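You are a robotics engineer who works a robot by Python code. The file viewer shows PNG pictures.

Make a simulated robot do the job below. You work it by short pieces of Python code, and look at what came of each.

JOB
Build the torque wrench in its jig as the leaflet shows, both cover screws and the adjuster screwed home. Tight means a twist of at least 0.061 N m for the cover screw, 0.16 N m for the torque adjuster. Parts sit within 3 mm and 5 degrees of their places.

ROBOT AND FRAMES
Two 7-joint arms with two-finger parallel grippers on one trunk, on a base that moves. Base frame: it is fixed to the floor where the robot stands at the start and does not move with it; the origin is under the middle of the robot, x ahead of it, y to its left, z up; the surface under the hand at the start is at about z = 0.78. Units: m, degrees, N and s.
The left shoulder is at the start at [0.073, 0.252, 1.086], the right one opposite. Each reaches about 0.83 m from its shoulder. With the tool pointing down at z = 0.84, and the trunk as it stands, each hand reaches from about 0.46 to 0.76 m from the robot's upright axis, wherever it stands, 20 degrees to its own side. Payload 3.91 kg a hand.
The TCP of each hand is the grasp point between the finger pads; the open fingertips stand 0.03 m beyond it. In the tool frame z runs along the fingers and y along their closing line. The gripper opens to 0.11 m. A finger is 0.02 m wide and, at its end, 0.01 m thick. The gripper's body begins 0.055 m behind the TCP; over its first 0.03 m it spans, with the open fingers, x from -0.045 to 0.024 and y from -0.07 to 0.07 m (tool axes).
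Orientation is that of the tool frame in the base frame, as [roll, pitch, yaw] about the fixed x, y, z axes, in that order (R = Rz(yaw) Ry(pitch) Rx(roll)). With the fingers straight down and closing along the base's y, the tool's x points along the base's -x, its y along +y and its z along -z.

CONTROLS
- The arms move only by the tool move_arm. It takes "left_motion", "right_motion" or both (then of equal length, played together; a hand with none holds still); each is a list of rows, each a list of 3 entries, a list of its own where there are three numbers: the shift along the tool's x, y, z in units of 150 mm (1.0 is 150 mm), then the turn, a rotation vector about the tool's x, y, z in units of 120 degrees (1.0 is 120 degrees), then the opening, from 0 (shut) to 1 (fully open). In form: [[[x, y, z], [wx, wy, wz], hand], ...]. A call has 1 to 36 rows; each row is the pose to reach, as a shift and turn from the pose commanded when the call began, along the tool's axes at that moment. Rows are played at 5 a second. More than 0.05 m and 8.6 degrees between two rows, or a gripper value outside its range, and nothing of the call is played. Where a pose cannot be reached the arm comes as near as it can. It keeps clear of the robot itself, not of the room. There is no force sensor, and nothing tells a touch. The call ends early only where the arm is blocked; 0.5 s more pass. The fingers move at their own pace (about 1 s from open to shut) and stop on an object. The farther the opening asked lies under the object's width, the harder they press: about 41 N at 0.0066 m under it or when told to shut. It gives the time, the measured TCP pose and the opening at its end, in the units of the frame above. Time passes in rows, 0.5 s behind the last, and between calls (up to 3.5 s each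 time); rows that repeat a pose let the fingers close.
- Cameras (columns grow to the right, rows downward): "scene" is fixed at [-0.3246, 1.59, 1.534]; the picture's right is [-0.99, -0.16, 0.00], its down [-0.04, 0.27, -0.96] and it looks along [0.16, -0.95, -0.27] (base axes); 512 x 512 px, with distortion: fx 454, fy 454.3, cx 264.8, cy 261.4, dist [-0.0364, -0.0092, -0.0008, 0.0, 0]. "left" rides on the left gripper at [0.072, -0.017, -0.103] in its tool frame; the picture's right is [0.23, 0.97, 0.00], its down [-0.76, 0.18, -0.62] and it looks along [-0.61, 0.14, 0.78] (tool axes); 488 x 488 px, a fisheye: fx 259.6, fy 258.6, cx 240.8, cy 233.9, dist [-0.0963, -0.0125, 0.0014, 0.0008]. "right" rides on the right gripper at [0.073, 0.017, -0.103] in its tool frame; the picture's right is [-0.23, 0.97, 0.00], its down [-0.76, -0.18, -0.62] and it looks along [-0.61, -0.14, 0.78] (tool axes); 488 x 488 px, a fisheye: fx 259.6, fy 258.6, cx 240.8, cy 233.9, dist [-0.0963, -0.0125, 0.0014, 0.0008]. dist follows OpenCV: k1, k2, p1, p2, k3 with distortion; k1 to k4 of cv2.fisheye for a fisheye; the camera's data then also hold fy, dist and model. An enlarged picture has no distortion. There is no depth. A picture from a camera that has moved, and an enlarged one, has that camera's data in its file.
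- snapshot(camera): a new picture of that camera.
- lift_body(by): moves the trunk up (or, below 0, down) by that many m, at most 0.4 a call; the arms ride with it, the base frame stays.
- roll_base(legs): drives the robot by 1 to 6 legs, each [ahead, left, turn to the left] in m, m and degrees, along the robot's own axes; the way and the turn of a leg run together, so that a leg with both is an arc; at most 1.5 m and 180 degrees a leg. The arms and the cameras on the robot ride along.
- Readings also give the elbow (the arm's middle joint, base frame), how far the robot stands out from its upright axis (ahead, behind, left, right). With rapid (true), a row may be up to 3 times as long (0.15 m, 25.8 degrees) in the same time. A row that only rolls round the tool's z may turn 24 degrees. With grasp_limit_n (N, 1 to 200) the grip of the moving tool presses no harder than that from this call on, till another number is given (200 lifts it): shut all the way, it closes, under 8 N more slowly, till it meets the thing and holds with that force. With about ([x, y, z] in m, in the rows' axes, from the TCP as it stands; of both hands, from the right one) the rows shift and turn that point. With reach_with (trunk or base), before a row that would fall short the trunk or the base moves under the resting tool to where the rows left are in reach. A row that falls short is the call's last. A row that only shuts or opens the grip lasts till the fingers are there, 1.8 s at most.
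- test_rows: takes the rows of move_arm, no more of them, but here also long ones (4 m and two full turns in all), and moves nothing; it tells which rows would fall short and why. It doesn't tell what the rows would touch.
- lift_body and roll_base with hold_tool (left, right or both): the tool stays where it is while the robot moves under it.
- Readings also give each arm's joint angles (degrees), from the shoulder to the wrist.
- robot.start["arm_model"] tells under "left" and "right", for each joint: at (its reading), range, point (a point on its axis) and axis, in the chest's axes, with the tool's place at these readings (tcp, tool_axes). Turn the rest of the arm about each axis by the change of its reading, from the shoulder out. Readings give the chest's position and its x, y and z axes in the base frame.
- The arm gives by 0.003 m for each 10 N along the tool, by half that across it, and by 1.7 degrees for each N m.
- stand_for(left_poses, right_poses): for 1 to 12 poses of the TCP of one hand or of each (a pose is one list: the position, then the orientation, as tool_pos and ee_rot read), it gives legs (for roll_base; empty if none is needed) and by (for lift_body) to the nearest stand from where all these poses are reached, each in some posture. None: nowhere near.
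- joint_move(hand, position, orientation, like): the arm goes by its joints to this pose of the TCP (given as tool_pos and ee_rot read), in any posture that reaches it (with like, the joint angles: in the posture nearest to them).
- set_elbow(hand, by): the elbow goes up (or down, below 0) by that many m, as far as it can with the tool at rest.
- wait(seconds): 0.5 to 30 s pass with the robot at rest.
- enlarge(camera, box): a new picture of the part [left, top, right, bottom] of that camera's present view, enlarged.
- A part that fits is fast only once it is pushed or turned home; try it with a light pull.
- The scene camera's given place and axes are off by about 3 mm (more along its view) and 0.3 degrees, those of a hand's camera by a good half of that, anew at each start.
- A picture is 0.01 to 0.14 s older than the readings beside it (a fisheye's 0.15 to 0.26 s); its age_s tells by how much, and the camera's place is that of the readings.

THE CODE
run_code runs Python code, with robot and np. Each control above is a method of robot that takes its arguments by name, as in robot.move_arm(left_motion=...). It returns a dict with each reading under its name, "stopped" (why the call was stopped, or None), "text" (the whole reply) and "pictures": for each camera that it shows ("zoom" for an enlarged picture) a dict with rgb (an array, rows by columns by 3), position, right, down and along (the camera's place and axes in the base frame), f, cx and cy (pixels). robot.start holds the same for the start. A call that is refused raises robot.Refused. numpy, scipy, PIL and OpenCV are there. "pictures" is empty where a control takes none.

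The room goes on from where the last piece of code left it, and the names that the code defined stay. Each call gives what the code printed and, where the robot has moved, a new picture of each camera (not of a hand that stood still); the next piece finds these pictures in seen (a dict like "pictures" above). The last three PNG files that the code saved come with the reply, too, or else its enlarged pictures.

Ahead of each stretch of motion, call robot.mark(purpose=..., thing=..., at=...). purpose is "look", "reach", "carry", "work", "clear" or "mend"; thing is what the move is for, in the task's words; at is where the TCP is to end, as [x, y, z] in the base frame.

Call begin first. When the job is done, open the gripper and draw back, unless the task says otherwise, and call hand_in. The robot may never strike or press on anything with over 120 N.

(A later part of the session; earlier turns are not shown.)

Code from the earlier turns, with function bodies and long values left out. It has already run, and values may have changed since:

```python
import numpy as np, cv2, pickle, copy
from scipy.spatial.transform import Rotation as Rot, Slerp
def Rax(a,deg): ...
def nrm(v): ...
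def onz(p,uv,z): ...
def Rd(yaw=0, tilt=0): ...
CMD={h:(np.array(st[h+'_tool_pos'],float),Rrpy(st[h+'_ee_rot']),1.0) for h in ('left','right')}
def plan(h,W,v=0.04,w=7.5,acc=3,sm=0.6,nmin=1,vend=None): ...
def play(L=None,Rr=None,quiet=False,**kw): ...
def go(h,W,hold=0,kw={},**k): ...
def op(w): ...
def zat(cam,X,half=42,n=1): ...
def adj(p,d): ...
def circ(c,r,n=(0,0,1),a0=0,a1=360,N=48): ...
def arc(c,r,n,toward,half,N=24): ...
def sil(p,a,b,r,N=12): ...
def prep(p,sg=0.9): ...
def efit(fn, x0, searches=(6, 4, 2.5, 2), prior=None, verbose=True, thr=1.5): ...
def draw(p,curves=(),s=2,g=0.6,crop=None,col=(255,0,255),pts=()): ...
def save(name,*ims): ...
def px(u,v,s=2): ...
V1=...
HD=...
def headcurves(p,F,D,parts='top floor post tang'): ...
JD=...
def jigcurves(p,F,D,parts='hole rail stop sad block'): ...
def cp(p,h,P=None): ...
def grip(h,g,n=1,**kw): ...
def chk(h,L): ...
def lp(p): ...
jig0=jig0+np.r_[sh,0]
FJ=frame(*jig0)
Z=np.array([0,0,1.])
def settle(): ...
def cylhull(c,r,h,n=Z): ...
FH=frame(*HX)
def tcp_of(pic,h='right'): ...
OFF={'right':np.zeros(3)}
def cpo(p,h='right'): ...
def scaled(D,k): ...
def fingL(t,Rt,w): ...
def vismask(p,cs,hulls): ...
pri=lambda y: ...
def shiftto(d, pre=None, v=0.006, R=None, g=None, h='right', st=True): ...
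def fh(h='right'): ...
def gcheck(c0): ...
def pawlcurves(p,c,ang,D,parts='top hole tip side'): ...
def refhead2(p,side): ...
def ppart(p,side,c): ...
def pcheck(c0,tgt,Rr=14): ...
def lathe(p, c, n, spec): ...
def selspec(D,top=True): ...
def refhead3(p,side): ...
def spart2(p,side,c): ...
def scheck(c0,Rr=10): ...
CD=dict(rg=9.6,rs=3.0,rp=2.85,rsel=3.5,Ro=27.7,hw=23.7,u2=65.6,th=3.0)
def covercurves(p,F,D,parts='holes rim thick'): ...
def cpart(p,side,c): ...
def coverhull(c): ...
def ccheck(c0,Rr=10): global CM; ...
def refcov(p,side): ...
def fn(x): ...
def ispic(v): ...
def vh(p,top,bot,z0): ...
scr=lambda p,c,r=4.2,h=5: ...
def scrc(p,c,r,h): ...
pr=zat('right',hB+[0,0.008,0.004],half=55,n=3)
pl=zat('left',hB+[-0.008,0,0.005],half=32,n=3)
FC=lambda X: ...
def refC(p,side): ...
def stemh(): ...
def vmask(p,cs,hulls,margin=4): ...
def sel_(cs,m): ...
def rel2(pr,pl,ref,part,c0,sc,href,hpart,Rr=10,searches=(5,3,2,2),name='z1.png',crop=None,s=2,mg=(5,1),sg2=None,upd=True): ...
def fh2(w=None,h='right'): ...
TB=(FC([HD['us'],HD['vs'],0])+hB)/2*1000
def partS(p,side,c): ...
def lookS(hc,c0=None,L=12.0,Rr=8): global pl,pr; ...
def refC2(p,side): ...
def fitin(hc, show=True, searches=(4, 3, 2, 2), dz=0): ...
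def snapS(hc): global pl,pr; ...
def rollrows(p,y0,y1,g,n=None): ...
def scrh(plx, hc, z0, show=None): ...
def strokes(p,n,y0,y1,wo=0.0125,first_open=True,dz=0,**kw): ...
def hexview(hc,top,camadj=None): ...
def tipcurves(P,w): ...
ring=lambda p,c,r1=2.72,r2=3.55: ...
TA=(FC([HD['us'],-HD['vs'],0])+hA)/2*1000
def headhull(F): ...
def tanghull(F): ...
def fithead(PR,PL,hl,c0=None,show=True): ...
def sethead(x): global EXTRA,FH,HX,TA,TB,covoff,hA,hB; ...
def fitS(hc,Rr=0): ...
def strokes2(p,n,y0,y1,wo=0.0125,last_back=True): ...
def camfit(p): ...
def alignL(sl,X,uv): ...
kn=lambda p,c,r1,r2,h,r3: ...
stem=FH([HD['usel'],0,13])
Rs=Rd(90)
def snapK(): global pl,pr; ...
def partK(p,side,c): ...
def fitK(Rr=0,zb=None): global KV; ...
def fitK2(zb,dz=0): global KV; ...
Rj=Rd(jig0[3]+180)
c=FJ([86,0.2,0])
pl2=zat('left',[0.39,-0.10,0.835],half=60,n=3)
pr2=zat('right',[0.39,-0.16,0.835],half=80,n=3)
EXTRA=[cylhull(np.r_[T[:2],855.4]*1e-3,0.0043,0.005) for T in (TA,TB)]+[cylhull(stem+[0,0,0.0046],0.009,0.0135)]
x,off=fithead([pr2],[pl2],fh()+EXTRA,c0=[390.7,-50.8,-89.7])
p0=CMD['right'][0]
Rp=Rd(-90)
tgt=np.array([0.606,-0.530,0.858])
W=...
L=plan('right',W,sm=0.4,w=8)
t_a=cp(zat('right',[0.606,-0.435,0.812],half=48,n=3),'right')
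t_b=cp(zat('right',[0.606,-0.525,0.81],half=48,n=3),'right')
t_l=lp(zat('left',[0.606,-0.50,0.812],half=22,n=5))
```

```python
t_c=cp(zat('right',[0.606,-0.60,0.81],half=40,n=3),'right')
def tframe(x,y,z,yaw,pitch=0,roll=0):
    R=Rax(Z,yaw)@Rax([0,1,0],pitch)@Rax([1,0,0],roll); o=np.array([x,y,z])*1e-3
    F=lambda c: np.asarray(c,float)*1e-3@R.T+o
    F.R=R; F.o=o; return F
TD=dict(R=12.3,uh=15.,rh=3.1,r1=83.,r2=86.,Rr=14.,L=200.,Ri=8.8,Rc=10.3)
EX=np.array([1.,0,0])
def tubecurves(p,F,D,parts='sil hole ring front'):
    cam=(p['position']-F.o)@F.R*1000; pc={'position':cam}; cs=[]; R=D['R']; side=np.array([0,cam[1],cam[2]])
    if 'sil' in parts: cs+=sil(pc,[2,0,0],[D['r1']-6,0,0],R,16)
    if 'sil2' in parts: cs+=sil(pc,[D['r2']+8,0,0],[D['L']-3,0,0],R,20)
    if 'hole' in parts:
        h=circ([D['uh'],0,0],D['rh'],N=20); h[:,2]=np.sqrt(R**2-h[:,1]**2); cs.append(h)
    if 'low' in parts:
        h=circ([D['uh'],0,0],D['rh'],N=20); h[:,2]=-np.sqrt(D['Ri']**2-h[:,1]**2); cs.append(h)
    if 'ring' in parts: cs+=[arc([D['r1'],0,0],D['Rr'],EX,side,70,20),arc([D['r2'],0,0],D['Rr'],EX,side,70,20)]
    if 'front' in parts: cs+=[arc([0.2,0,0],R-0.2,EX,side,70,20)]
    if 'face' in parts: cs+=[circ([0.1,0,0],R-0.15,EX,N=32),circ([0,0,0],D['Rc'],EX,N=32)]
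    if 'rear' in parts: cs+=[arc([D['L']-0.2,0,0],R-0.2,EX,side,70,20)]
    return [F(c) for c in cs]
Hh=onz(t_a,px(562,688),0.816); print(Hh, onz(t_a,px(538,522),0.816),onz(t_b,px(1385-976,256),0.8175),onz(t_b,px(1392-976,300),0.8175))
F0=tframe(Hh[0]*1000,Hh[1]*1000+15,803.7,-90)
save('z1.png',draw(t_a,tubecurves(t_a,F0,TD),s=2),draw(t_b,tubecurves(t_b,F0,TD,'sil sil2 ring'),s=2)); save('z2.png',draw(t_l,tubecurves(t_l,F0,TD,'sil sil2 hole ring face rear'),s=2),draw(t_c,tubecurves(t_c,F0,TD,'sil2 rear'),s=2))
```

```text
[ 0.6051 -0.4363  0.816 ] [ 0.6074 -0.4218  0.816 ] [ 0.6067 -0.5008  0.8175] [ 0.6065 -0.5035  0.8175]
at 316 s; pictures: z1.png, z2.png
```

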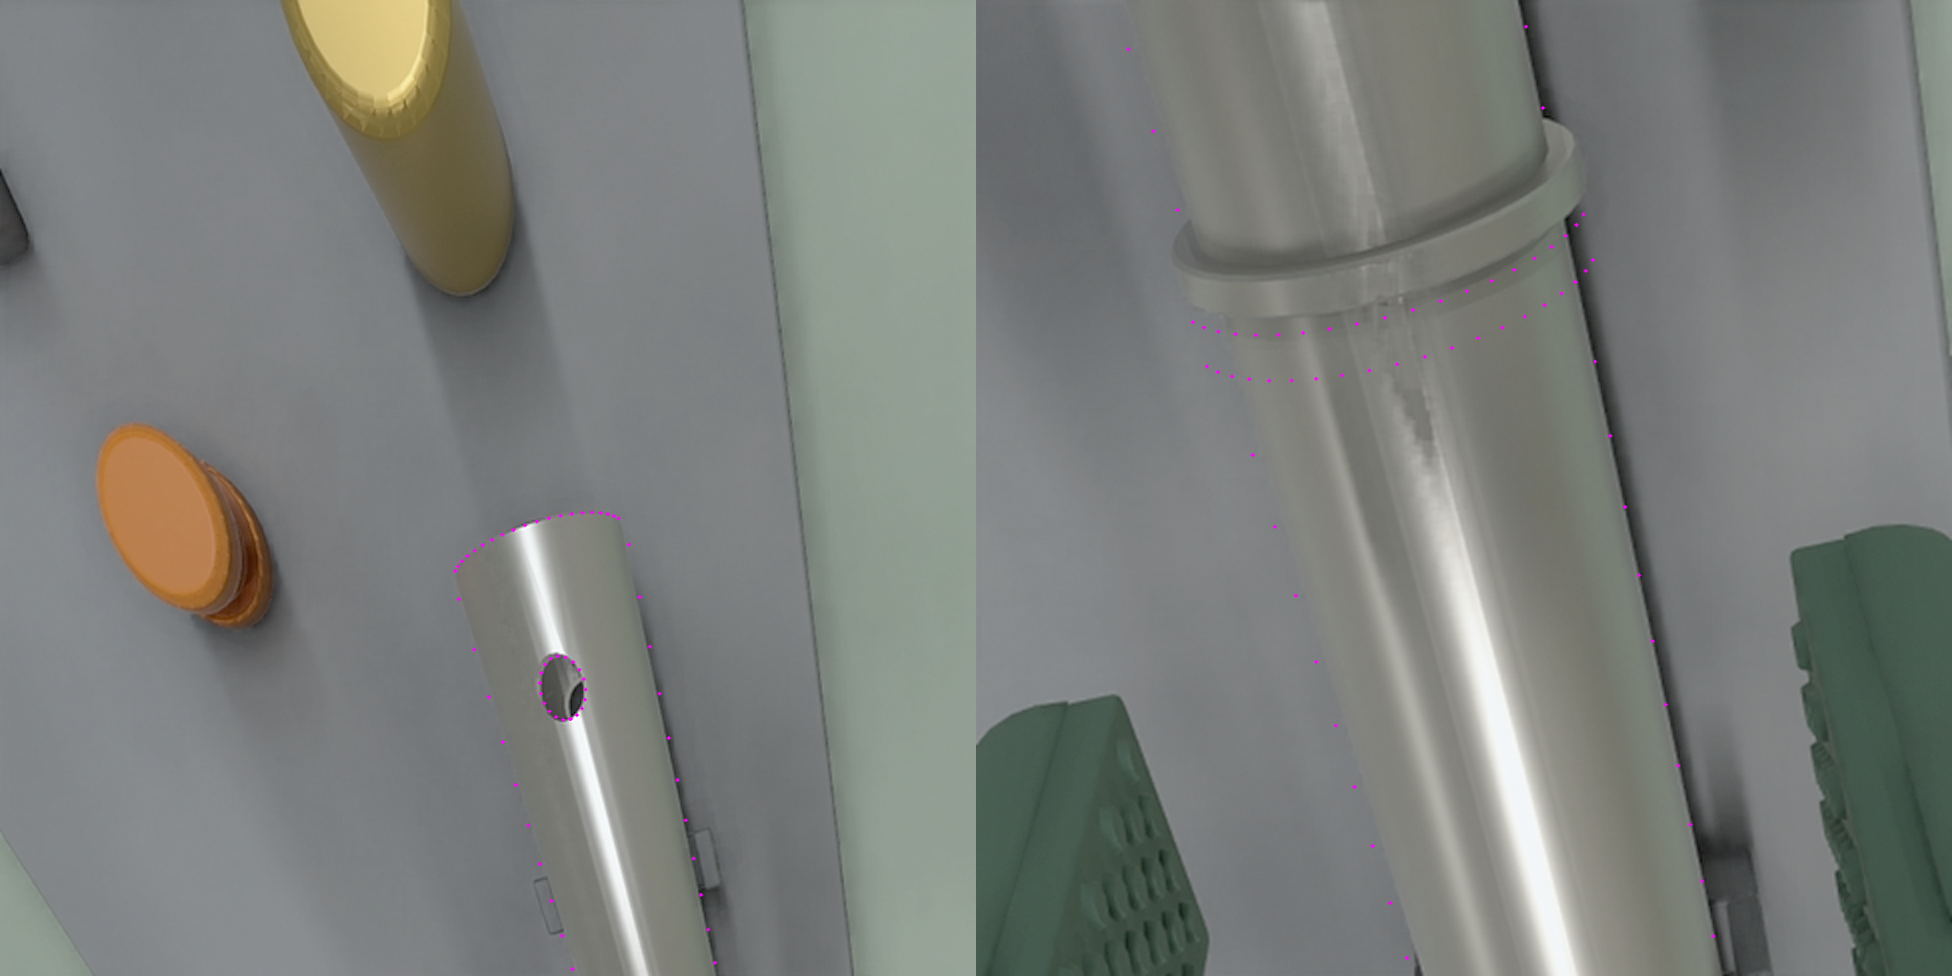

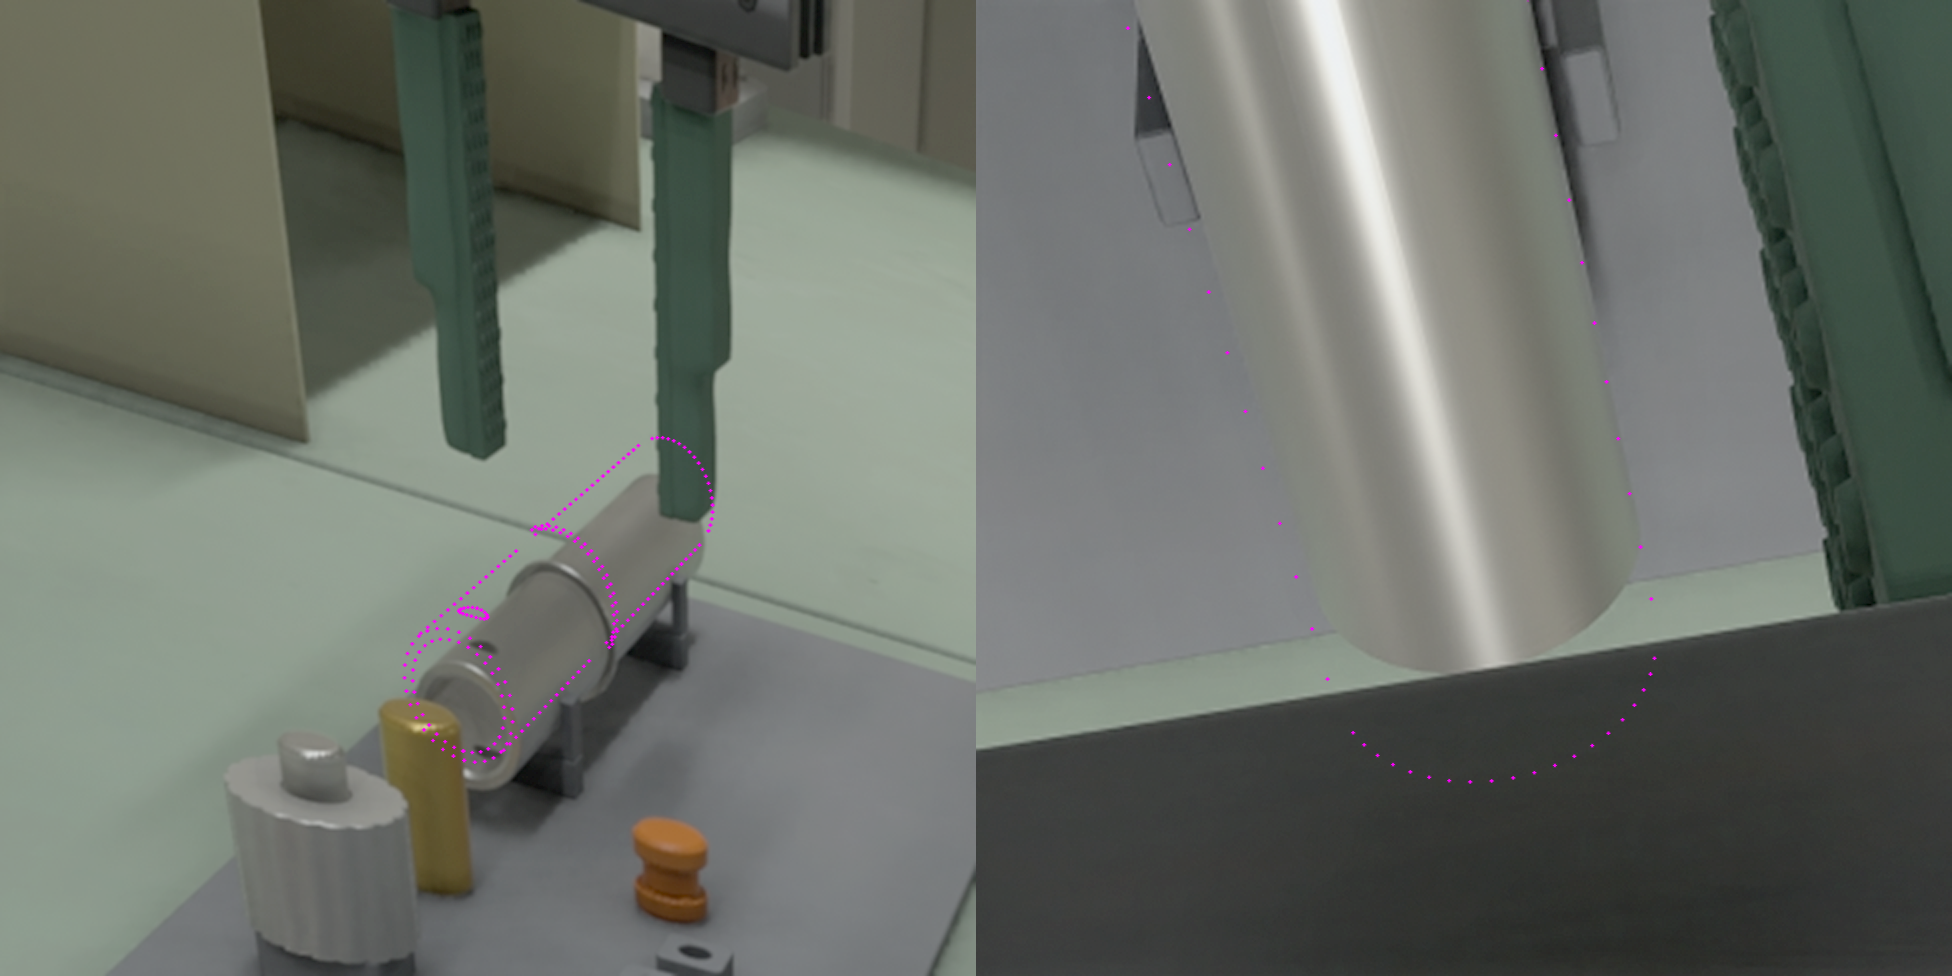

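```python
P=CMD['right']; w=0.042
sh=alignL(t_l,P[0]+P[1]@[0.01,(w/2+0.0005),0.03],px(484,460))
for q in (t_a,t_b,t_c,sh): prep(q)
keys=['R','uh','rh','r1','r2','Rr','L','Rc','Ri']
hl=[np.array([P[0]+P[1]@[x,s*(w/2+y),z] for x in (-0.0105,0.0105) for y in (-0.0005,0.017) for z in (-0.056,0.031)]) for s in (1,-1)]+[np.array([P[0]+P[1]@[x,y,z] for x in (-0.045,0.024) for y in (-0.07,0.07) for z in (-0.085,-0.055)])]+[cylhull(np.array([0.605,-0.385,0.817]),0.0088,0.033)]
x0=np.r_[605.4,-421.5,803.7,-89.8,0,11.8,15,3.05,79.3,82.2,13.8,186,10.2,8.8]
def mk(x): return tframe(x[0],x[1],x[2],x[3],0,x[4]),dict(zip(keys,x[5:]))
SP=[(t_a,'sil hole front'),(t_b,'sil sil2 ring'),(t_c,'sil2 rear'),(sh,'sil sil2 hole face low')]
F0,D0=mk(x0); MS=[vmask(p,tubecurves(p,F0,D0,s),hl,2) for p,s in SP]
fn=lambda x:[(p,sel_(tubecurves(p,*mk(x),s),m)) for (p,s),m in zip(SP,MS)]
x=efit(fn,x0,searches=(8,5,3,2,2),prior=lambda y:(y-x0)/np.r_[3,3,3,2,5,1,2,.5,3,3,1,8,1,1])
TX=x; FT0,TD=mk(x); o=fn(x)
save('z1.png',draw(*o[0]),draw(*o[1])); save('z2.png',draw(*o[3],s=4,crop=(np.array([0.605,-0.48,0.805]),120)),draw(*o[2]))
```

```text
fit [ 604.88 -421.12  803.06  -89.75    1.22   11.93   14.95    3.17   79.7    82.49   13.75  190.06   11.62    8.68] 
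 sd [0.08 0.07 0.09 0.04 0.63 0.04 0.16 0.09 0.11 0.13 0.18 0.24 0.15 0.15] medres 0.05
at 316 s; pictures: z1.png, z2.png
```

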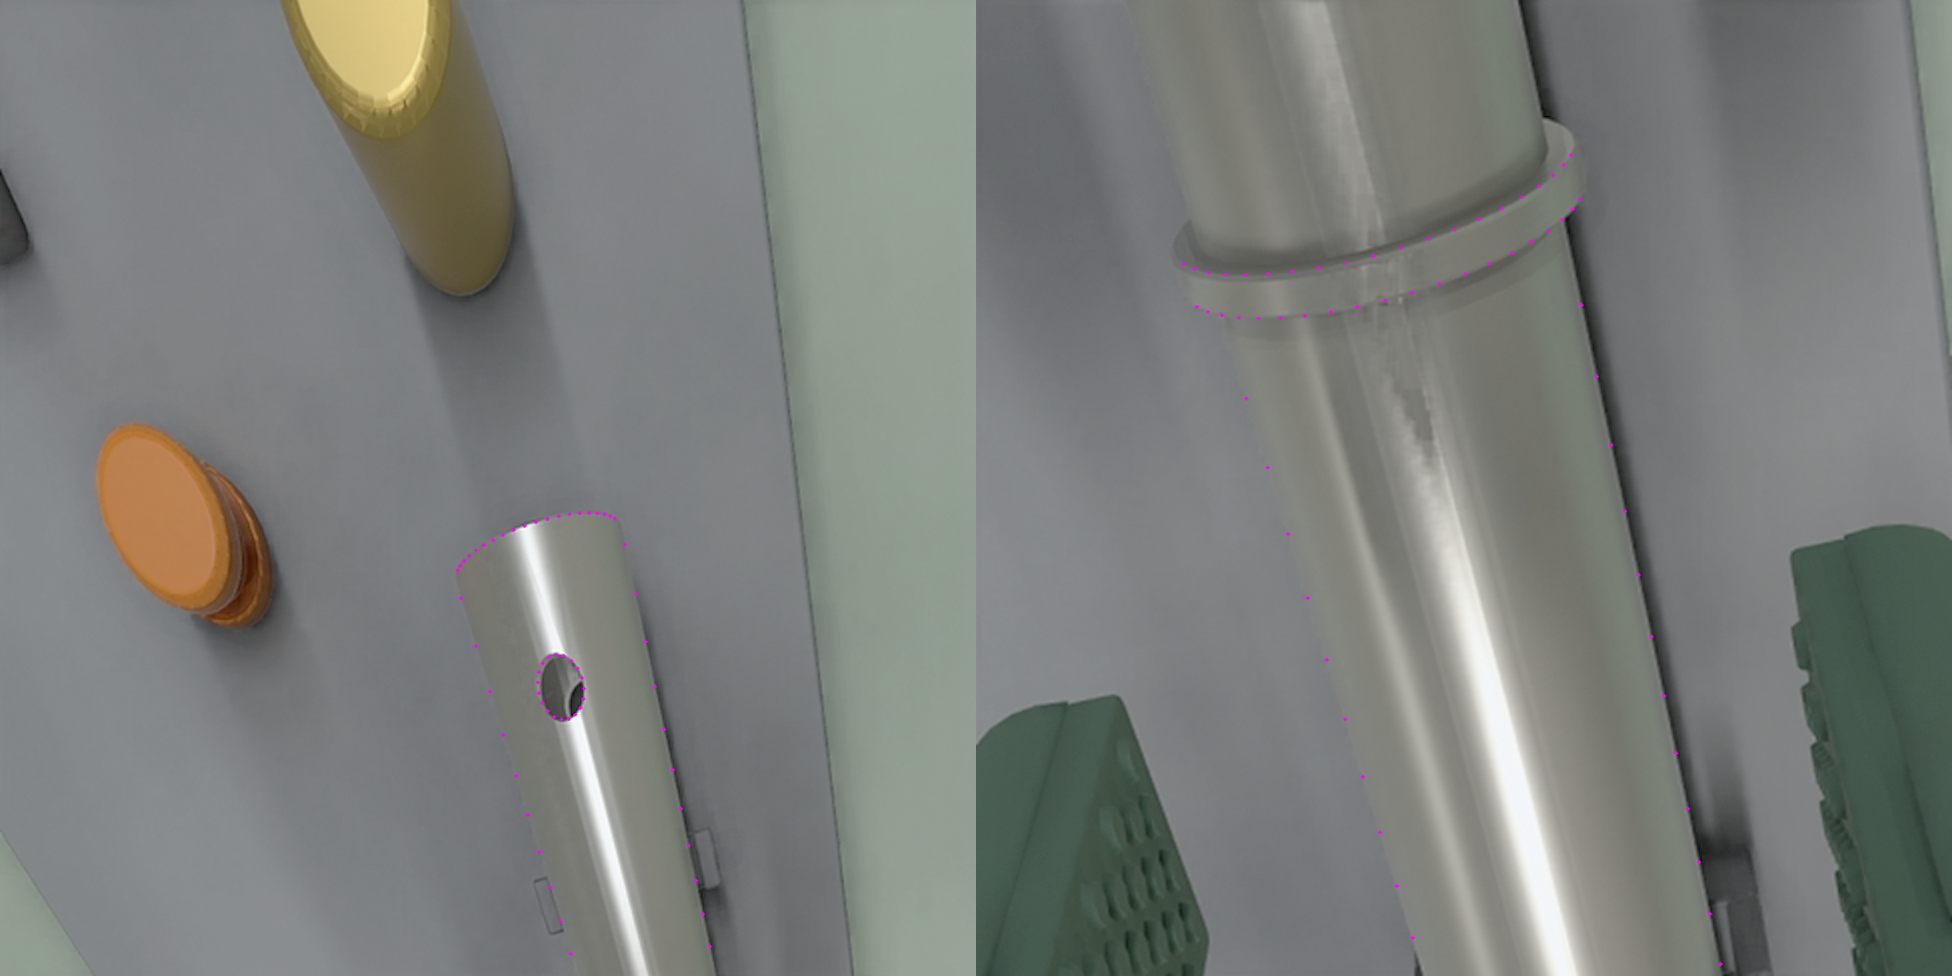

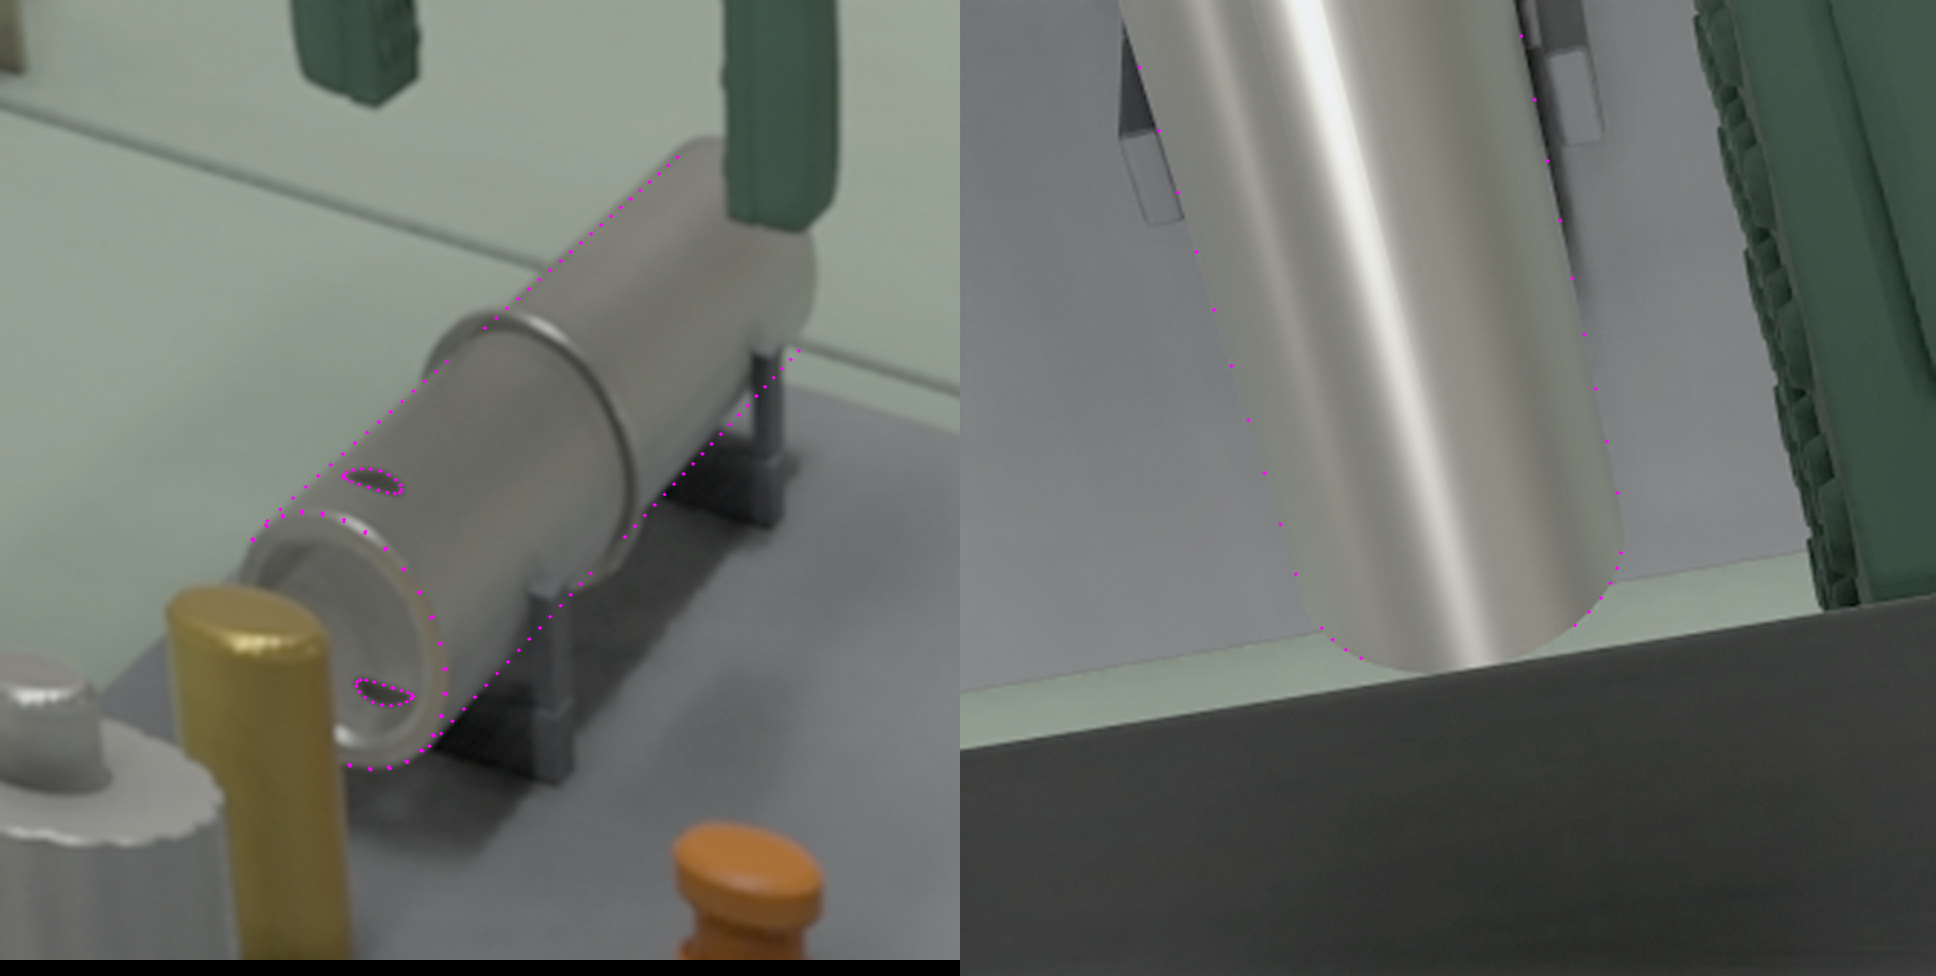

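```python
Rp=Rd(TX[3]); g0=FT0([97,0,0]); tgt=g0+[0,0,0.020]; print(tgt)
go('right',[(np.r_[tgt[:2],0.840],Rp,op(0.036),0.015),(tgt,Rp,op(0.032),0.012)],sm=0.3)
grip('right',0,grasp_limit_n=200)
p0=CMD['right'][0]; Rs=Rd(jig0[3]); c=FJ([224,0,0]); t2=np.r_[c[:2]-OFF['right'][:2],0.8765]
robot.mark(purpose='carry',thing='steel tube',at=list(t2))
W=[(p0+[0,0,0.020],Rp,0,0.015),(p0+[-0.012,0,0.055],Rp,0,0.03),(np.r_[0.48,-0.43,0.895],Rs,0,0.04),(t2+[0.004,-0.025,0.014],Rs,0,0.035),(t2,Rs,0,0.012)]
L=plan('right',W,sm=0.5); chk('right',L); play(None,L); settle()
def snapT(u=120):
    global pr,pl,prb
    pr=zat('right',FJ([u,0,10]),half=55,n=3); prb=zat('right',CMD['right'][0]+[0,0.03,-0.02],half=60,n=2); pl=zat('left',FJ([120,0,15]),half=28,n=4)
snapT(125)
OFFT=OFF['right']+[0,0,-0.0011]; OFF['right']=OFFT
def tube0():
    t=(CMD['right'][0]+OFF['right'])*1000; return np.r_[t+CMD['right'][1]@TT,jig0[3],0,1.2]
TT=np.array([97.,0,20])
a=cpo(pr); b=cpo(prb); l=lp(pl); F=tframe(*tube0())
save('z1.png',draw(a,tubecurves(a,F,TD,'sil hole front')+jigcurves(a,FJ,JD,'sad')+headcurves(a,FH,HD,'tang')),draw(l,tubecurves(l,F,TD,'sil hole face')+jigcurves(l,FJ,JD,'sad')))
```

```text
[ 0.6053 -0.5181  0.8231]
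right t=317.2 [ 0.6056 -0.5179  0.8227] [179.8, -0.2, 90.1] err mm [ 0.3  0.2 -0.4] deg [ 0.2  -0.2  -0.15] w 0.032 q [108  52 -79  53  83 -86  91]
right t=317.8 [ 0.6056 -0.5179  0.8227] [179.8, -0.2, 90.1] err mm [ 0.3  0.2 -0.4] deg [ 0.2  -0.2  -0.15] w 0.0234 q [108  52 -79  53  83 -86  91]
right t=321.3 [ 0.3919 -0.2759  0.8774] [179.9, 0.0, 90.5] err mm [-0.3  0.2  0.9] deg [ 0.   -0.1   0.12] w 0.0234 q [110  66 -81 131  86 -92 155]
at 322 s; pictures: scene, right, z1.png
```

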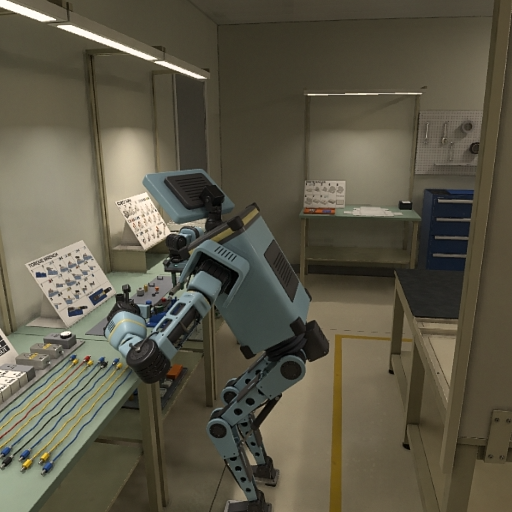

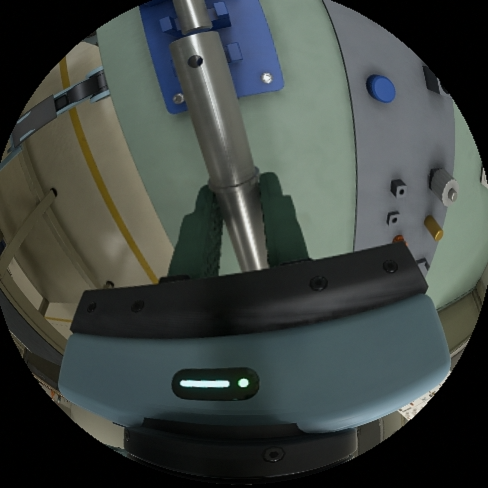

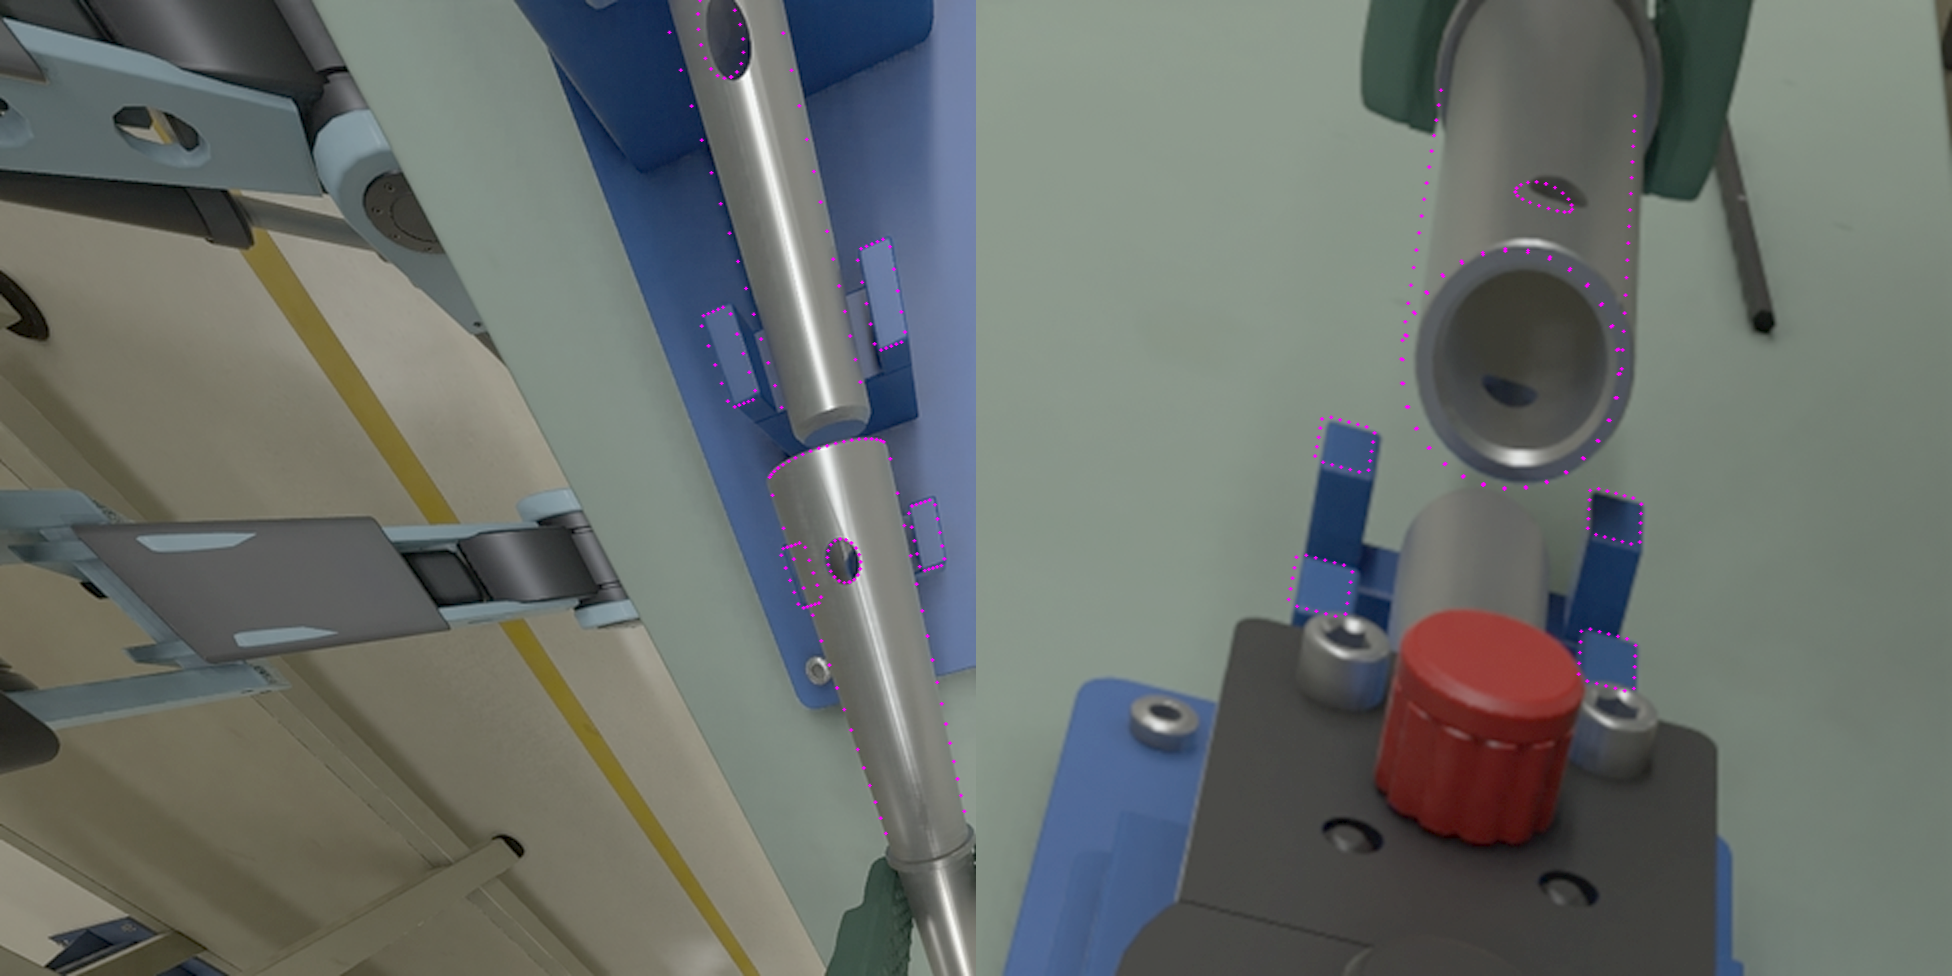

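```python
TD['Rc']=10.0
def refT(p,side):
    cs=jigcurves(p,FJ,JD,'sad')
    if side=='left': cs=cs+covercurves(p,FC,CD,'holes rim')[4:]
    return cs
def tanglathe(p,c,side):
    # c: offset of the tang's end: v,w,u in the jig frame
    e=FJ([c[2],c[0],c[1]])*1000; n=nrm(FJ([1,0,0])-FJ([0,0,0]))
    if side=='right': return lathe(p,e,n,[('sil',2.5,8.36,35),('near',1.6,8.36,70),('near',0,6.8,70)])
    return lathe(p,e,n,[('sil',2.5,8.36,20),('near',1.6,8.36,70)])
def partT(p,side,c):
    F=tframe(*c[:6]); return tubecurves(p,F,TD,'sil hole front' if side=='right' else TL)
TL='sil hole face low'
def tubehull(F): return [F(np.r_[circ([0,0,0],12.1,EX),circ([190,0,0],12.1,EX)])]
def fitT(c0=None,tang=True,searches=(7,4,3,2,2),sc=[2,2,2,.5,.5,1.5]):
    c0=tube0() if c0 is None else np.array(c0,float); F=tframe(*c0[:6])
    hd=headhull(FH)+EXTRA
    a0=cpo(pr); l0=lp(pl); a0['_g']=prep(pr); l0['_g']=prep(pl)
    x0=np.r_[c0,TG,np.zeros(6),0.1,0.5,-3,0,0,0]
    def cur(p,side,x): return [refT(p,side),partT(p,side,x[:6]),tanglathe(p,x[6:9],side) if tang else []]
    M={}
    for p,side in ((a0,'right'),(l0,'left')):
        r,t,g=cur(p,side,x0); hh=hd if side=='left' else []
        if side=='left': mr=vmask(p,r[:16],hd+tanghull(FH),2)+[(i+16,a,b) for i,a,b in vmask(p,r[16:],EXTRA,3)]
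        else: mr=vmask(p,r,tubehull(F)+tanghull(FH),2)
        M[side]=[mr,vmask(p,t,fh2()+hh+(tanghull(FH) if side=='left' else []),2),vmask(p,g,hh+(tubehull(F) if side=='right' else []),2)]
    def fn(x): return [(p,sum([sel_(c,m) for c,m in zip(cur(p,side,x),M[side])],[])) for p,side in ((adj(a0,x[9:15]),'right'),(adj(l0,x[15:]),'left'))]
    sg=np.r_[sc,.7,.7,1.5,1.5,1.5,1.5,.1,.1,.1,.7,.7,1.5,.07,.07,.07]
    x=efit(fn,x0,searches=searches,prior=lambda y:(y-x0)/sg,verbose=False)
    t,Rt=tcp_of(adj(a0,x[9:15])); OFF['right']=t-CMD['right'][0]
    o=fn(x); save('z1.png',draw(*o[0],s=4,crop=(x[:3]*1e-3,120)),draw(*o[1],s=3,crop=(x[:3]*1e-3,160)))
    J=Rax(Z,-jig0[3])@(x[:3]-jig0[:3]); print('front in jig u,v,w',J.round(2),'yaw,pitch,roll',(x[3:6]-[jig0[3],0,0]).round(2),'tang v,w,u',x[6:9].round(2))
    print('tcp-cmd',(OFF['right']*1000).round(2),'rot',np.degrees(Rot.from_matrix(Rt@CMD['right'][1].T).as_rotvec()).round(2),'front in tool',(Rt.T@(x[:3]*1e-3-t)*1000).round(2),'adjL',x[15:].round(2))
    return x
TG=np.array([0.15,10.5,120.5])
c0=tube0(); c0[:3]+=[-0.9,0,0.9]
xt=fitT(c0)
```

```text
front in jig u,v,w [127.25  -0.83  28.18] yaw,pitch,roll [0.18 0.29 1.42] tang v,w,u [  0.24  10.38 120.41]
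tcp-cmd [-0.63  1.41 -3.1 ] rot [0.01 0.01 0.08] front in tool [97.03 -0.17 19.21] adjL [ 0.    0.48 -3.72 -0.1  -0.05 -0.03]
at 322 s; pictures: z1.png
```

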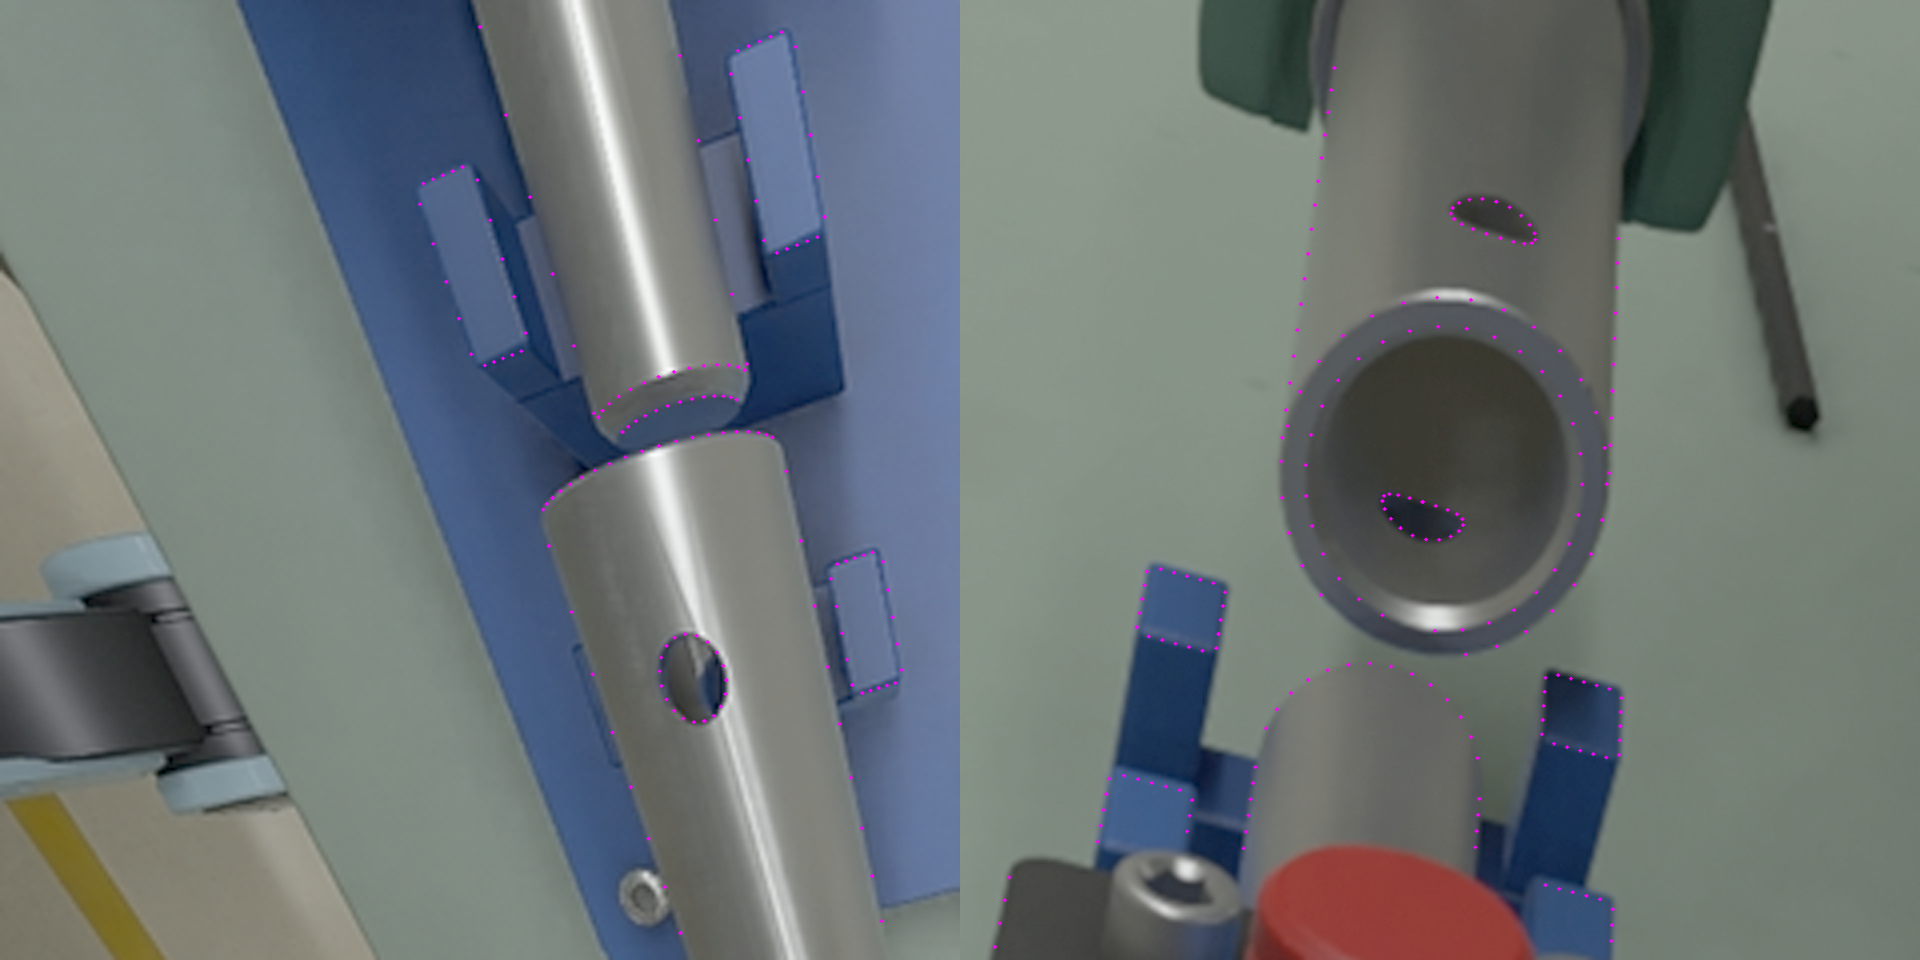

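```python
def moveTo(Fc,Fd):
    Rc=Fd.R@Fc.R.T; t=CMD['right'][0]+OFF['right']
    return Fd.o+Rc@(t-Fc.o)-OFF['right'],Rc@CMD['right'][1]
def tubeat(u,v=0.2,w=10.3): return tframe(*(FJ([u,v,w])*1000),jig0[3])
Fc=tframe(*xt[:6]); pd,Rs=moveTo(Fc,tubeat(123.6)); TG=xt[6:9].copy()
go('right',[(pd+[0,-0.0005,0.011],Rs,0,0.006),(pd,Rs,0,0.005)],sm=0.4); settle()
snapT(122)
TT=np.array([97.03,-0.17,19.21])
def tube0():
    t=(CMD['right'][0]+OFF['right'])*1000; return np.r_[t+CMD['right'][1]@TT,jig0[3],0,0]
xt=fitT(searches=(6,4,3,2,2))
```

```text
right t=323.3 [ 0.3909 -0.2724  0.8599] [-178.6, 0.1, 90.4] err mm [-2.5 -0.   0.8] deg [ 0.2  -0.02  0.19] w 0.0234 q [108  64 -82 130  85 -91 155]
front in jig u,v,w [122.75   0.4   10.28] yaw,pitch,roll [ 0.06 -0.45  0.04] tang v,w,u [  0.21  10.46 120.39]
tcp-cmd [-0.48  2.3  -3.02] rot [ 0.02 -0.01  0.04] front in tool [97.   -0.19 19.33] adjL [ 0.13  0.41 -3.86 -0.12 -0.04 -0.04]
at 324 s; pictures: scene, right, z1.png
```

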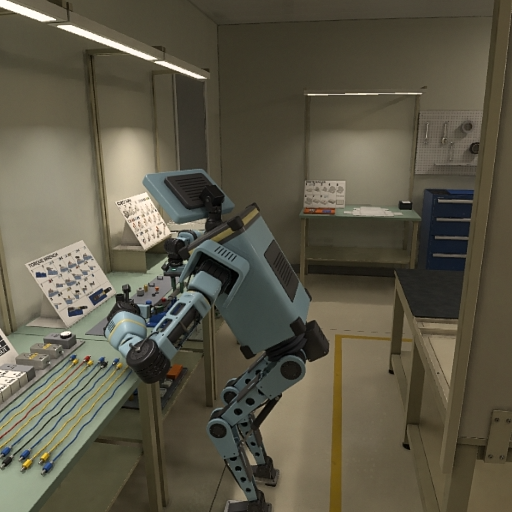

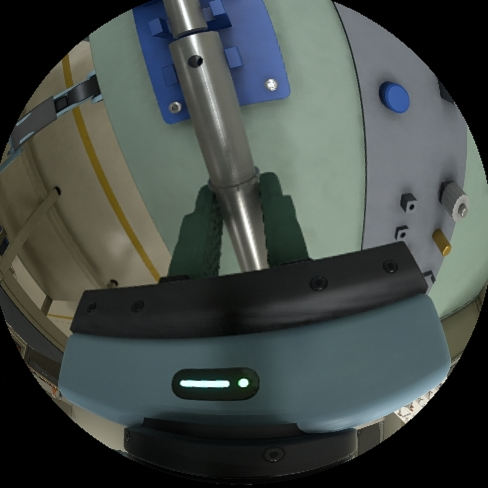

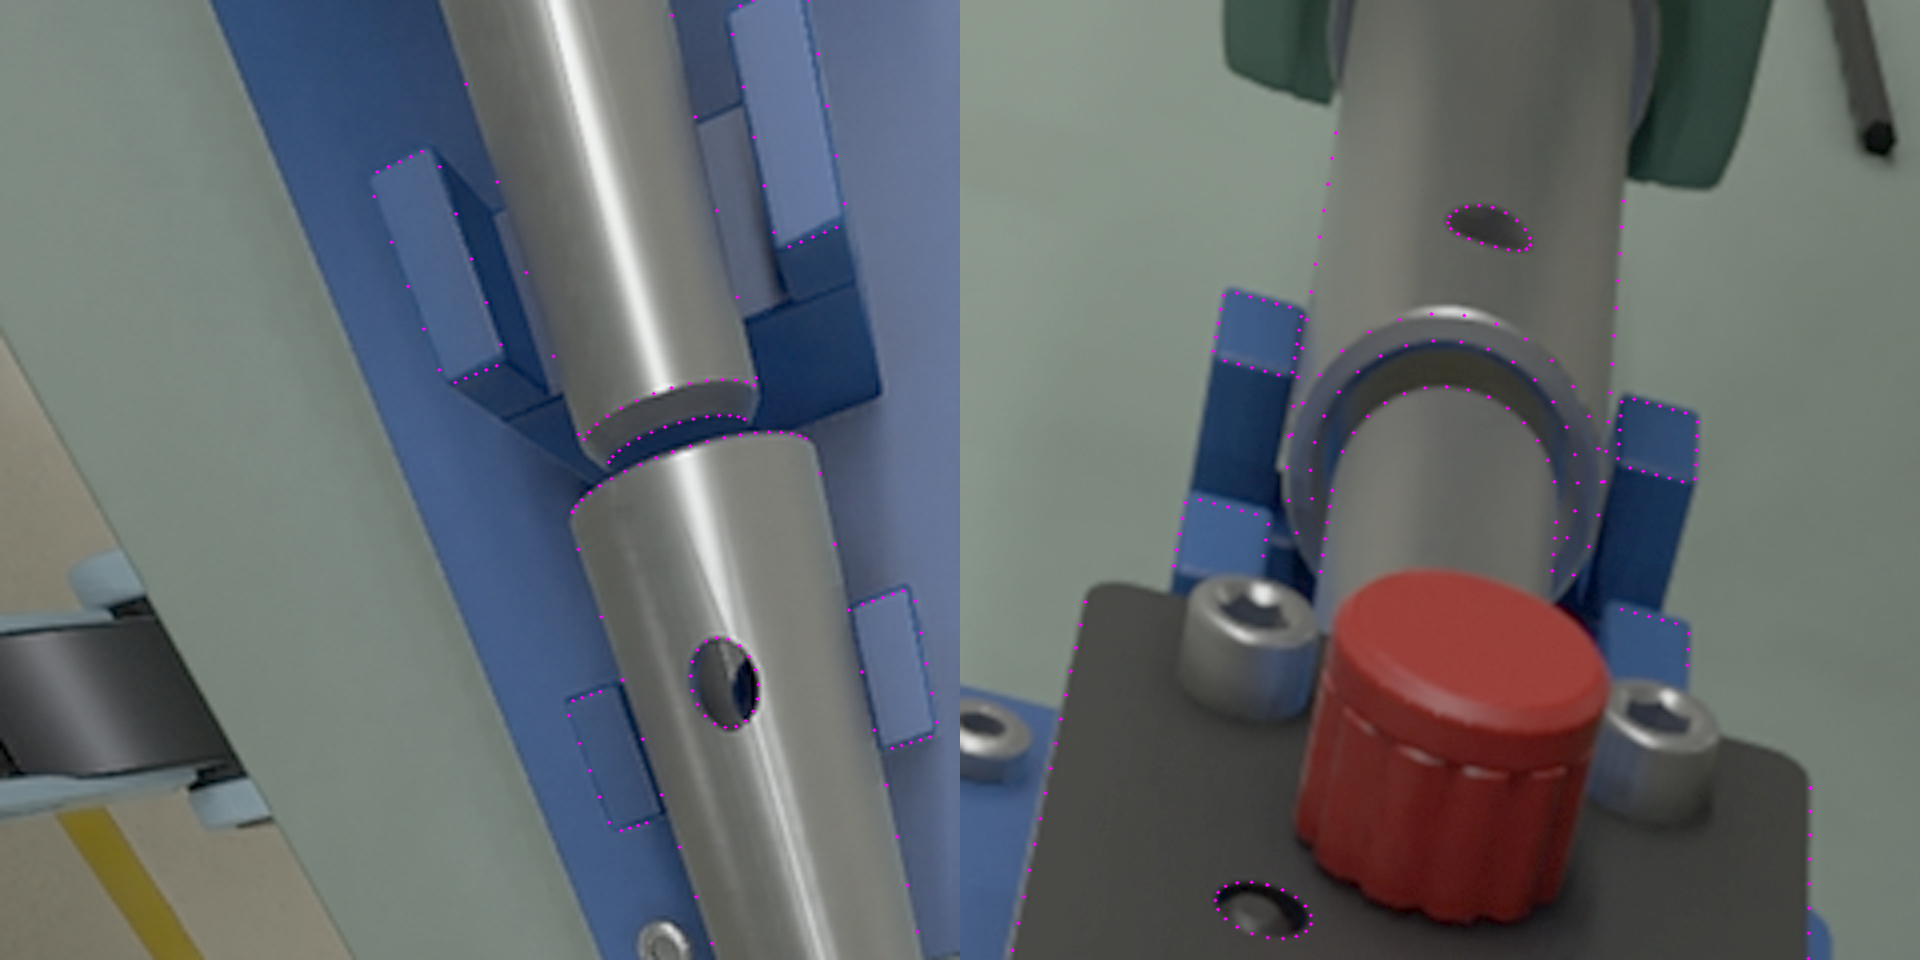

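```python
Fc=tframe(*np.r_[xt[:4],-0.25,0]); pd,Rs=moveTo(Fc,tubeat(100,0.25,10.45))
robot.mark(purpose='work',thing='steel tube',at=list(pd+[0,0.034,0]))
go('right',[(pd,Rs,0,0.004)]); settle()
snapT(100); TL='sil hole face'
def tanglathe(p,c,side): return []
xt=fitT(searches=(6,4,3,2,2))
```

```text
right t=325.7 [ 0.3922 -0.2483  0.8589] [-178.6, 0.2, 90.3] err mm [-0.8  1.4  0. ] deg [-0.15 -0.02  0.15] w 0.0234 q [108  60 -82 130  84 -92 159]
front in jig u,v,w [100.65   0.22  10.64] yaw,pitch,roll [-0.13  0.1   0.55] tang v,w,u [  0.24  10.38 120.41]
tcp-cmd [-0.44  1.67 -2.73] rot [-0.01  0.   -0.  ] front in tool [96.98 -0.32 19.39] adjL [ 0.12  0.46 -3.84 -0.11 -0.05 -0.05]
at 326 s; pictures: scene, right, z1.png
```

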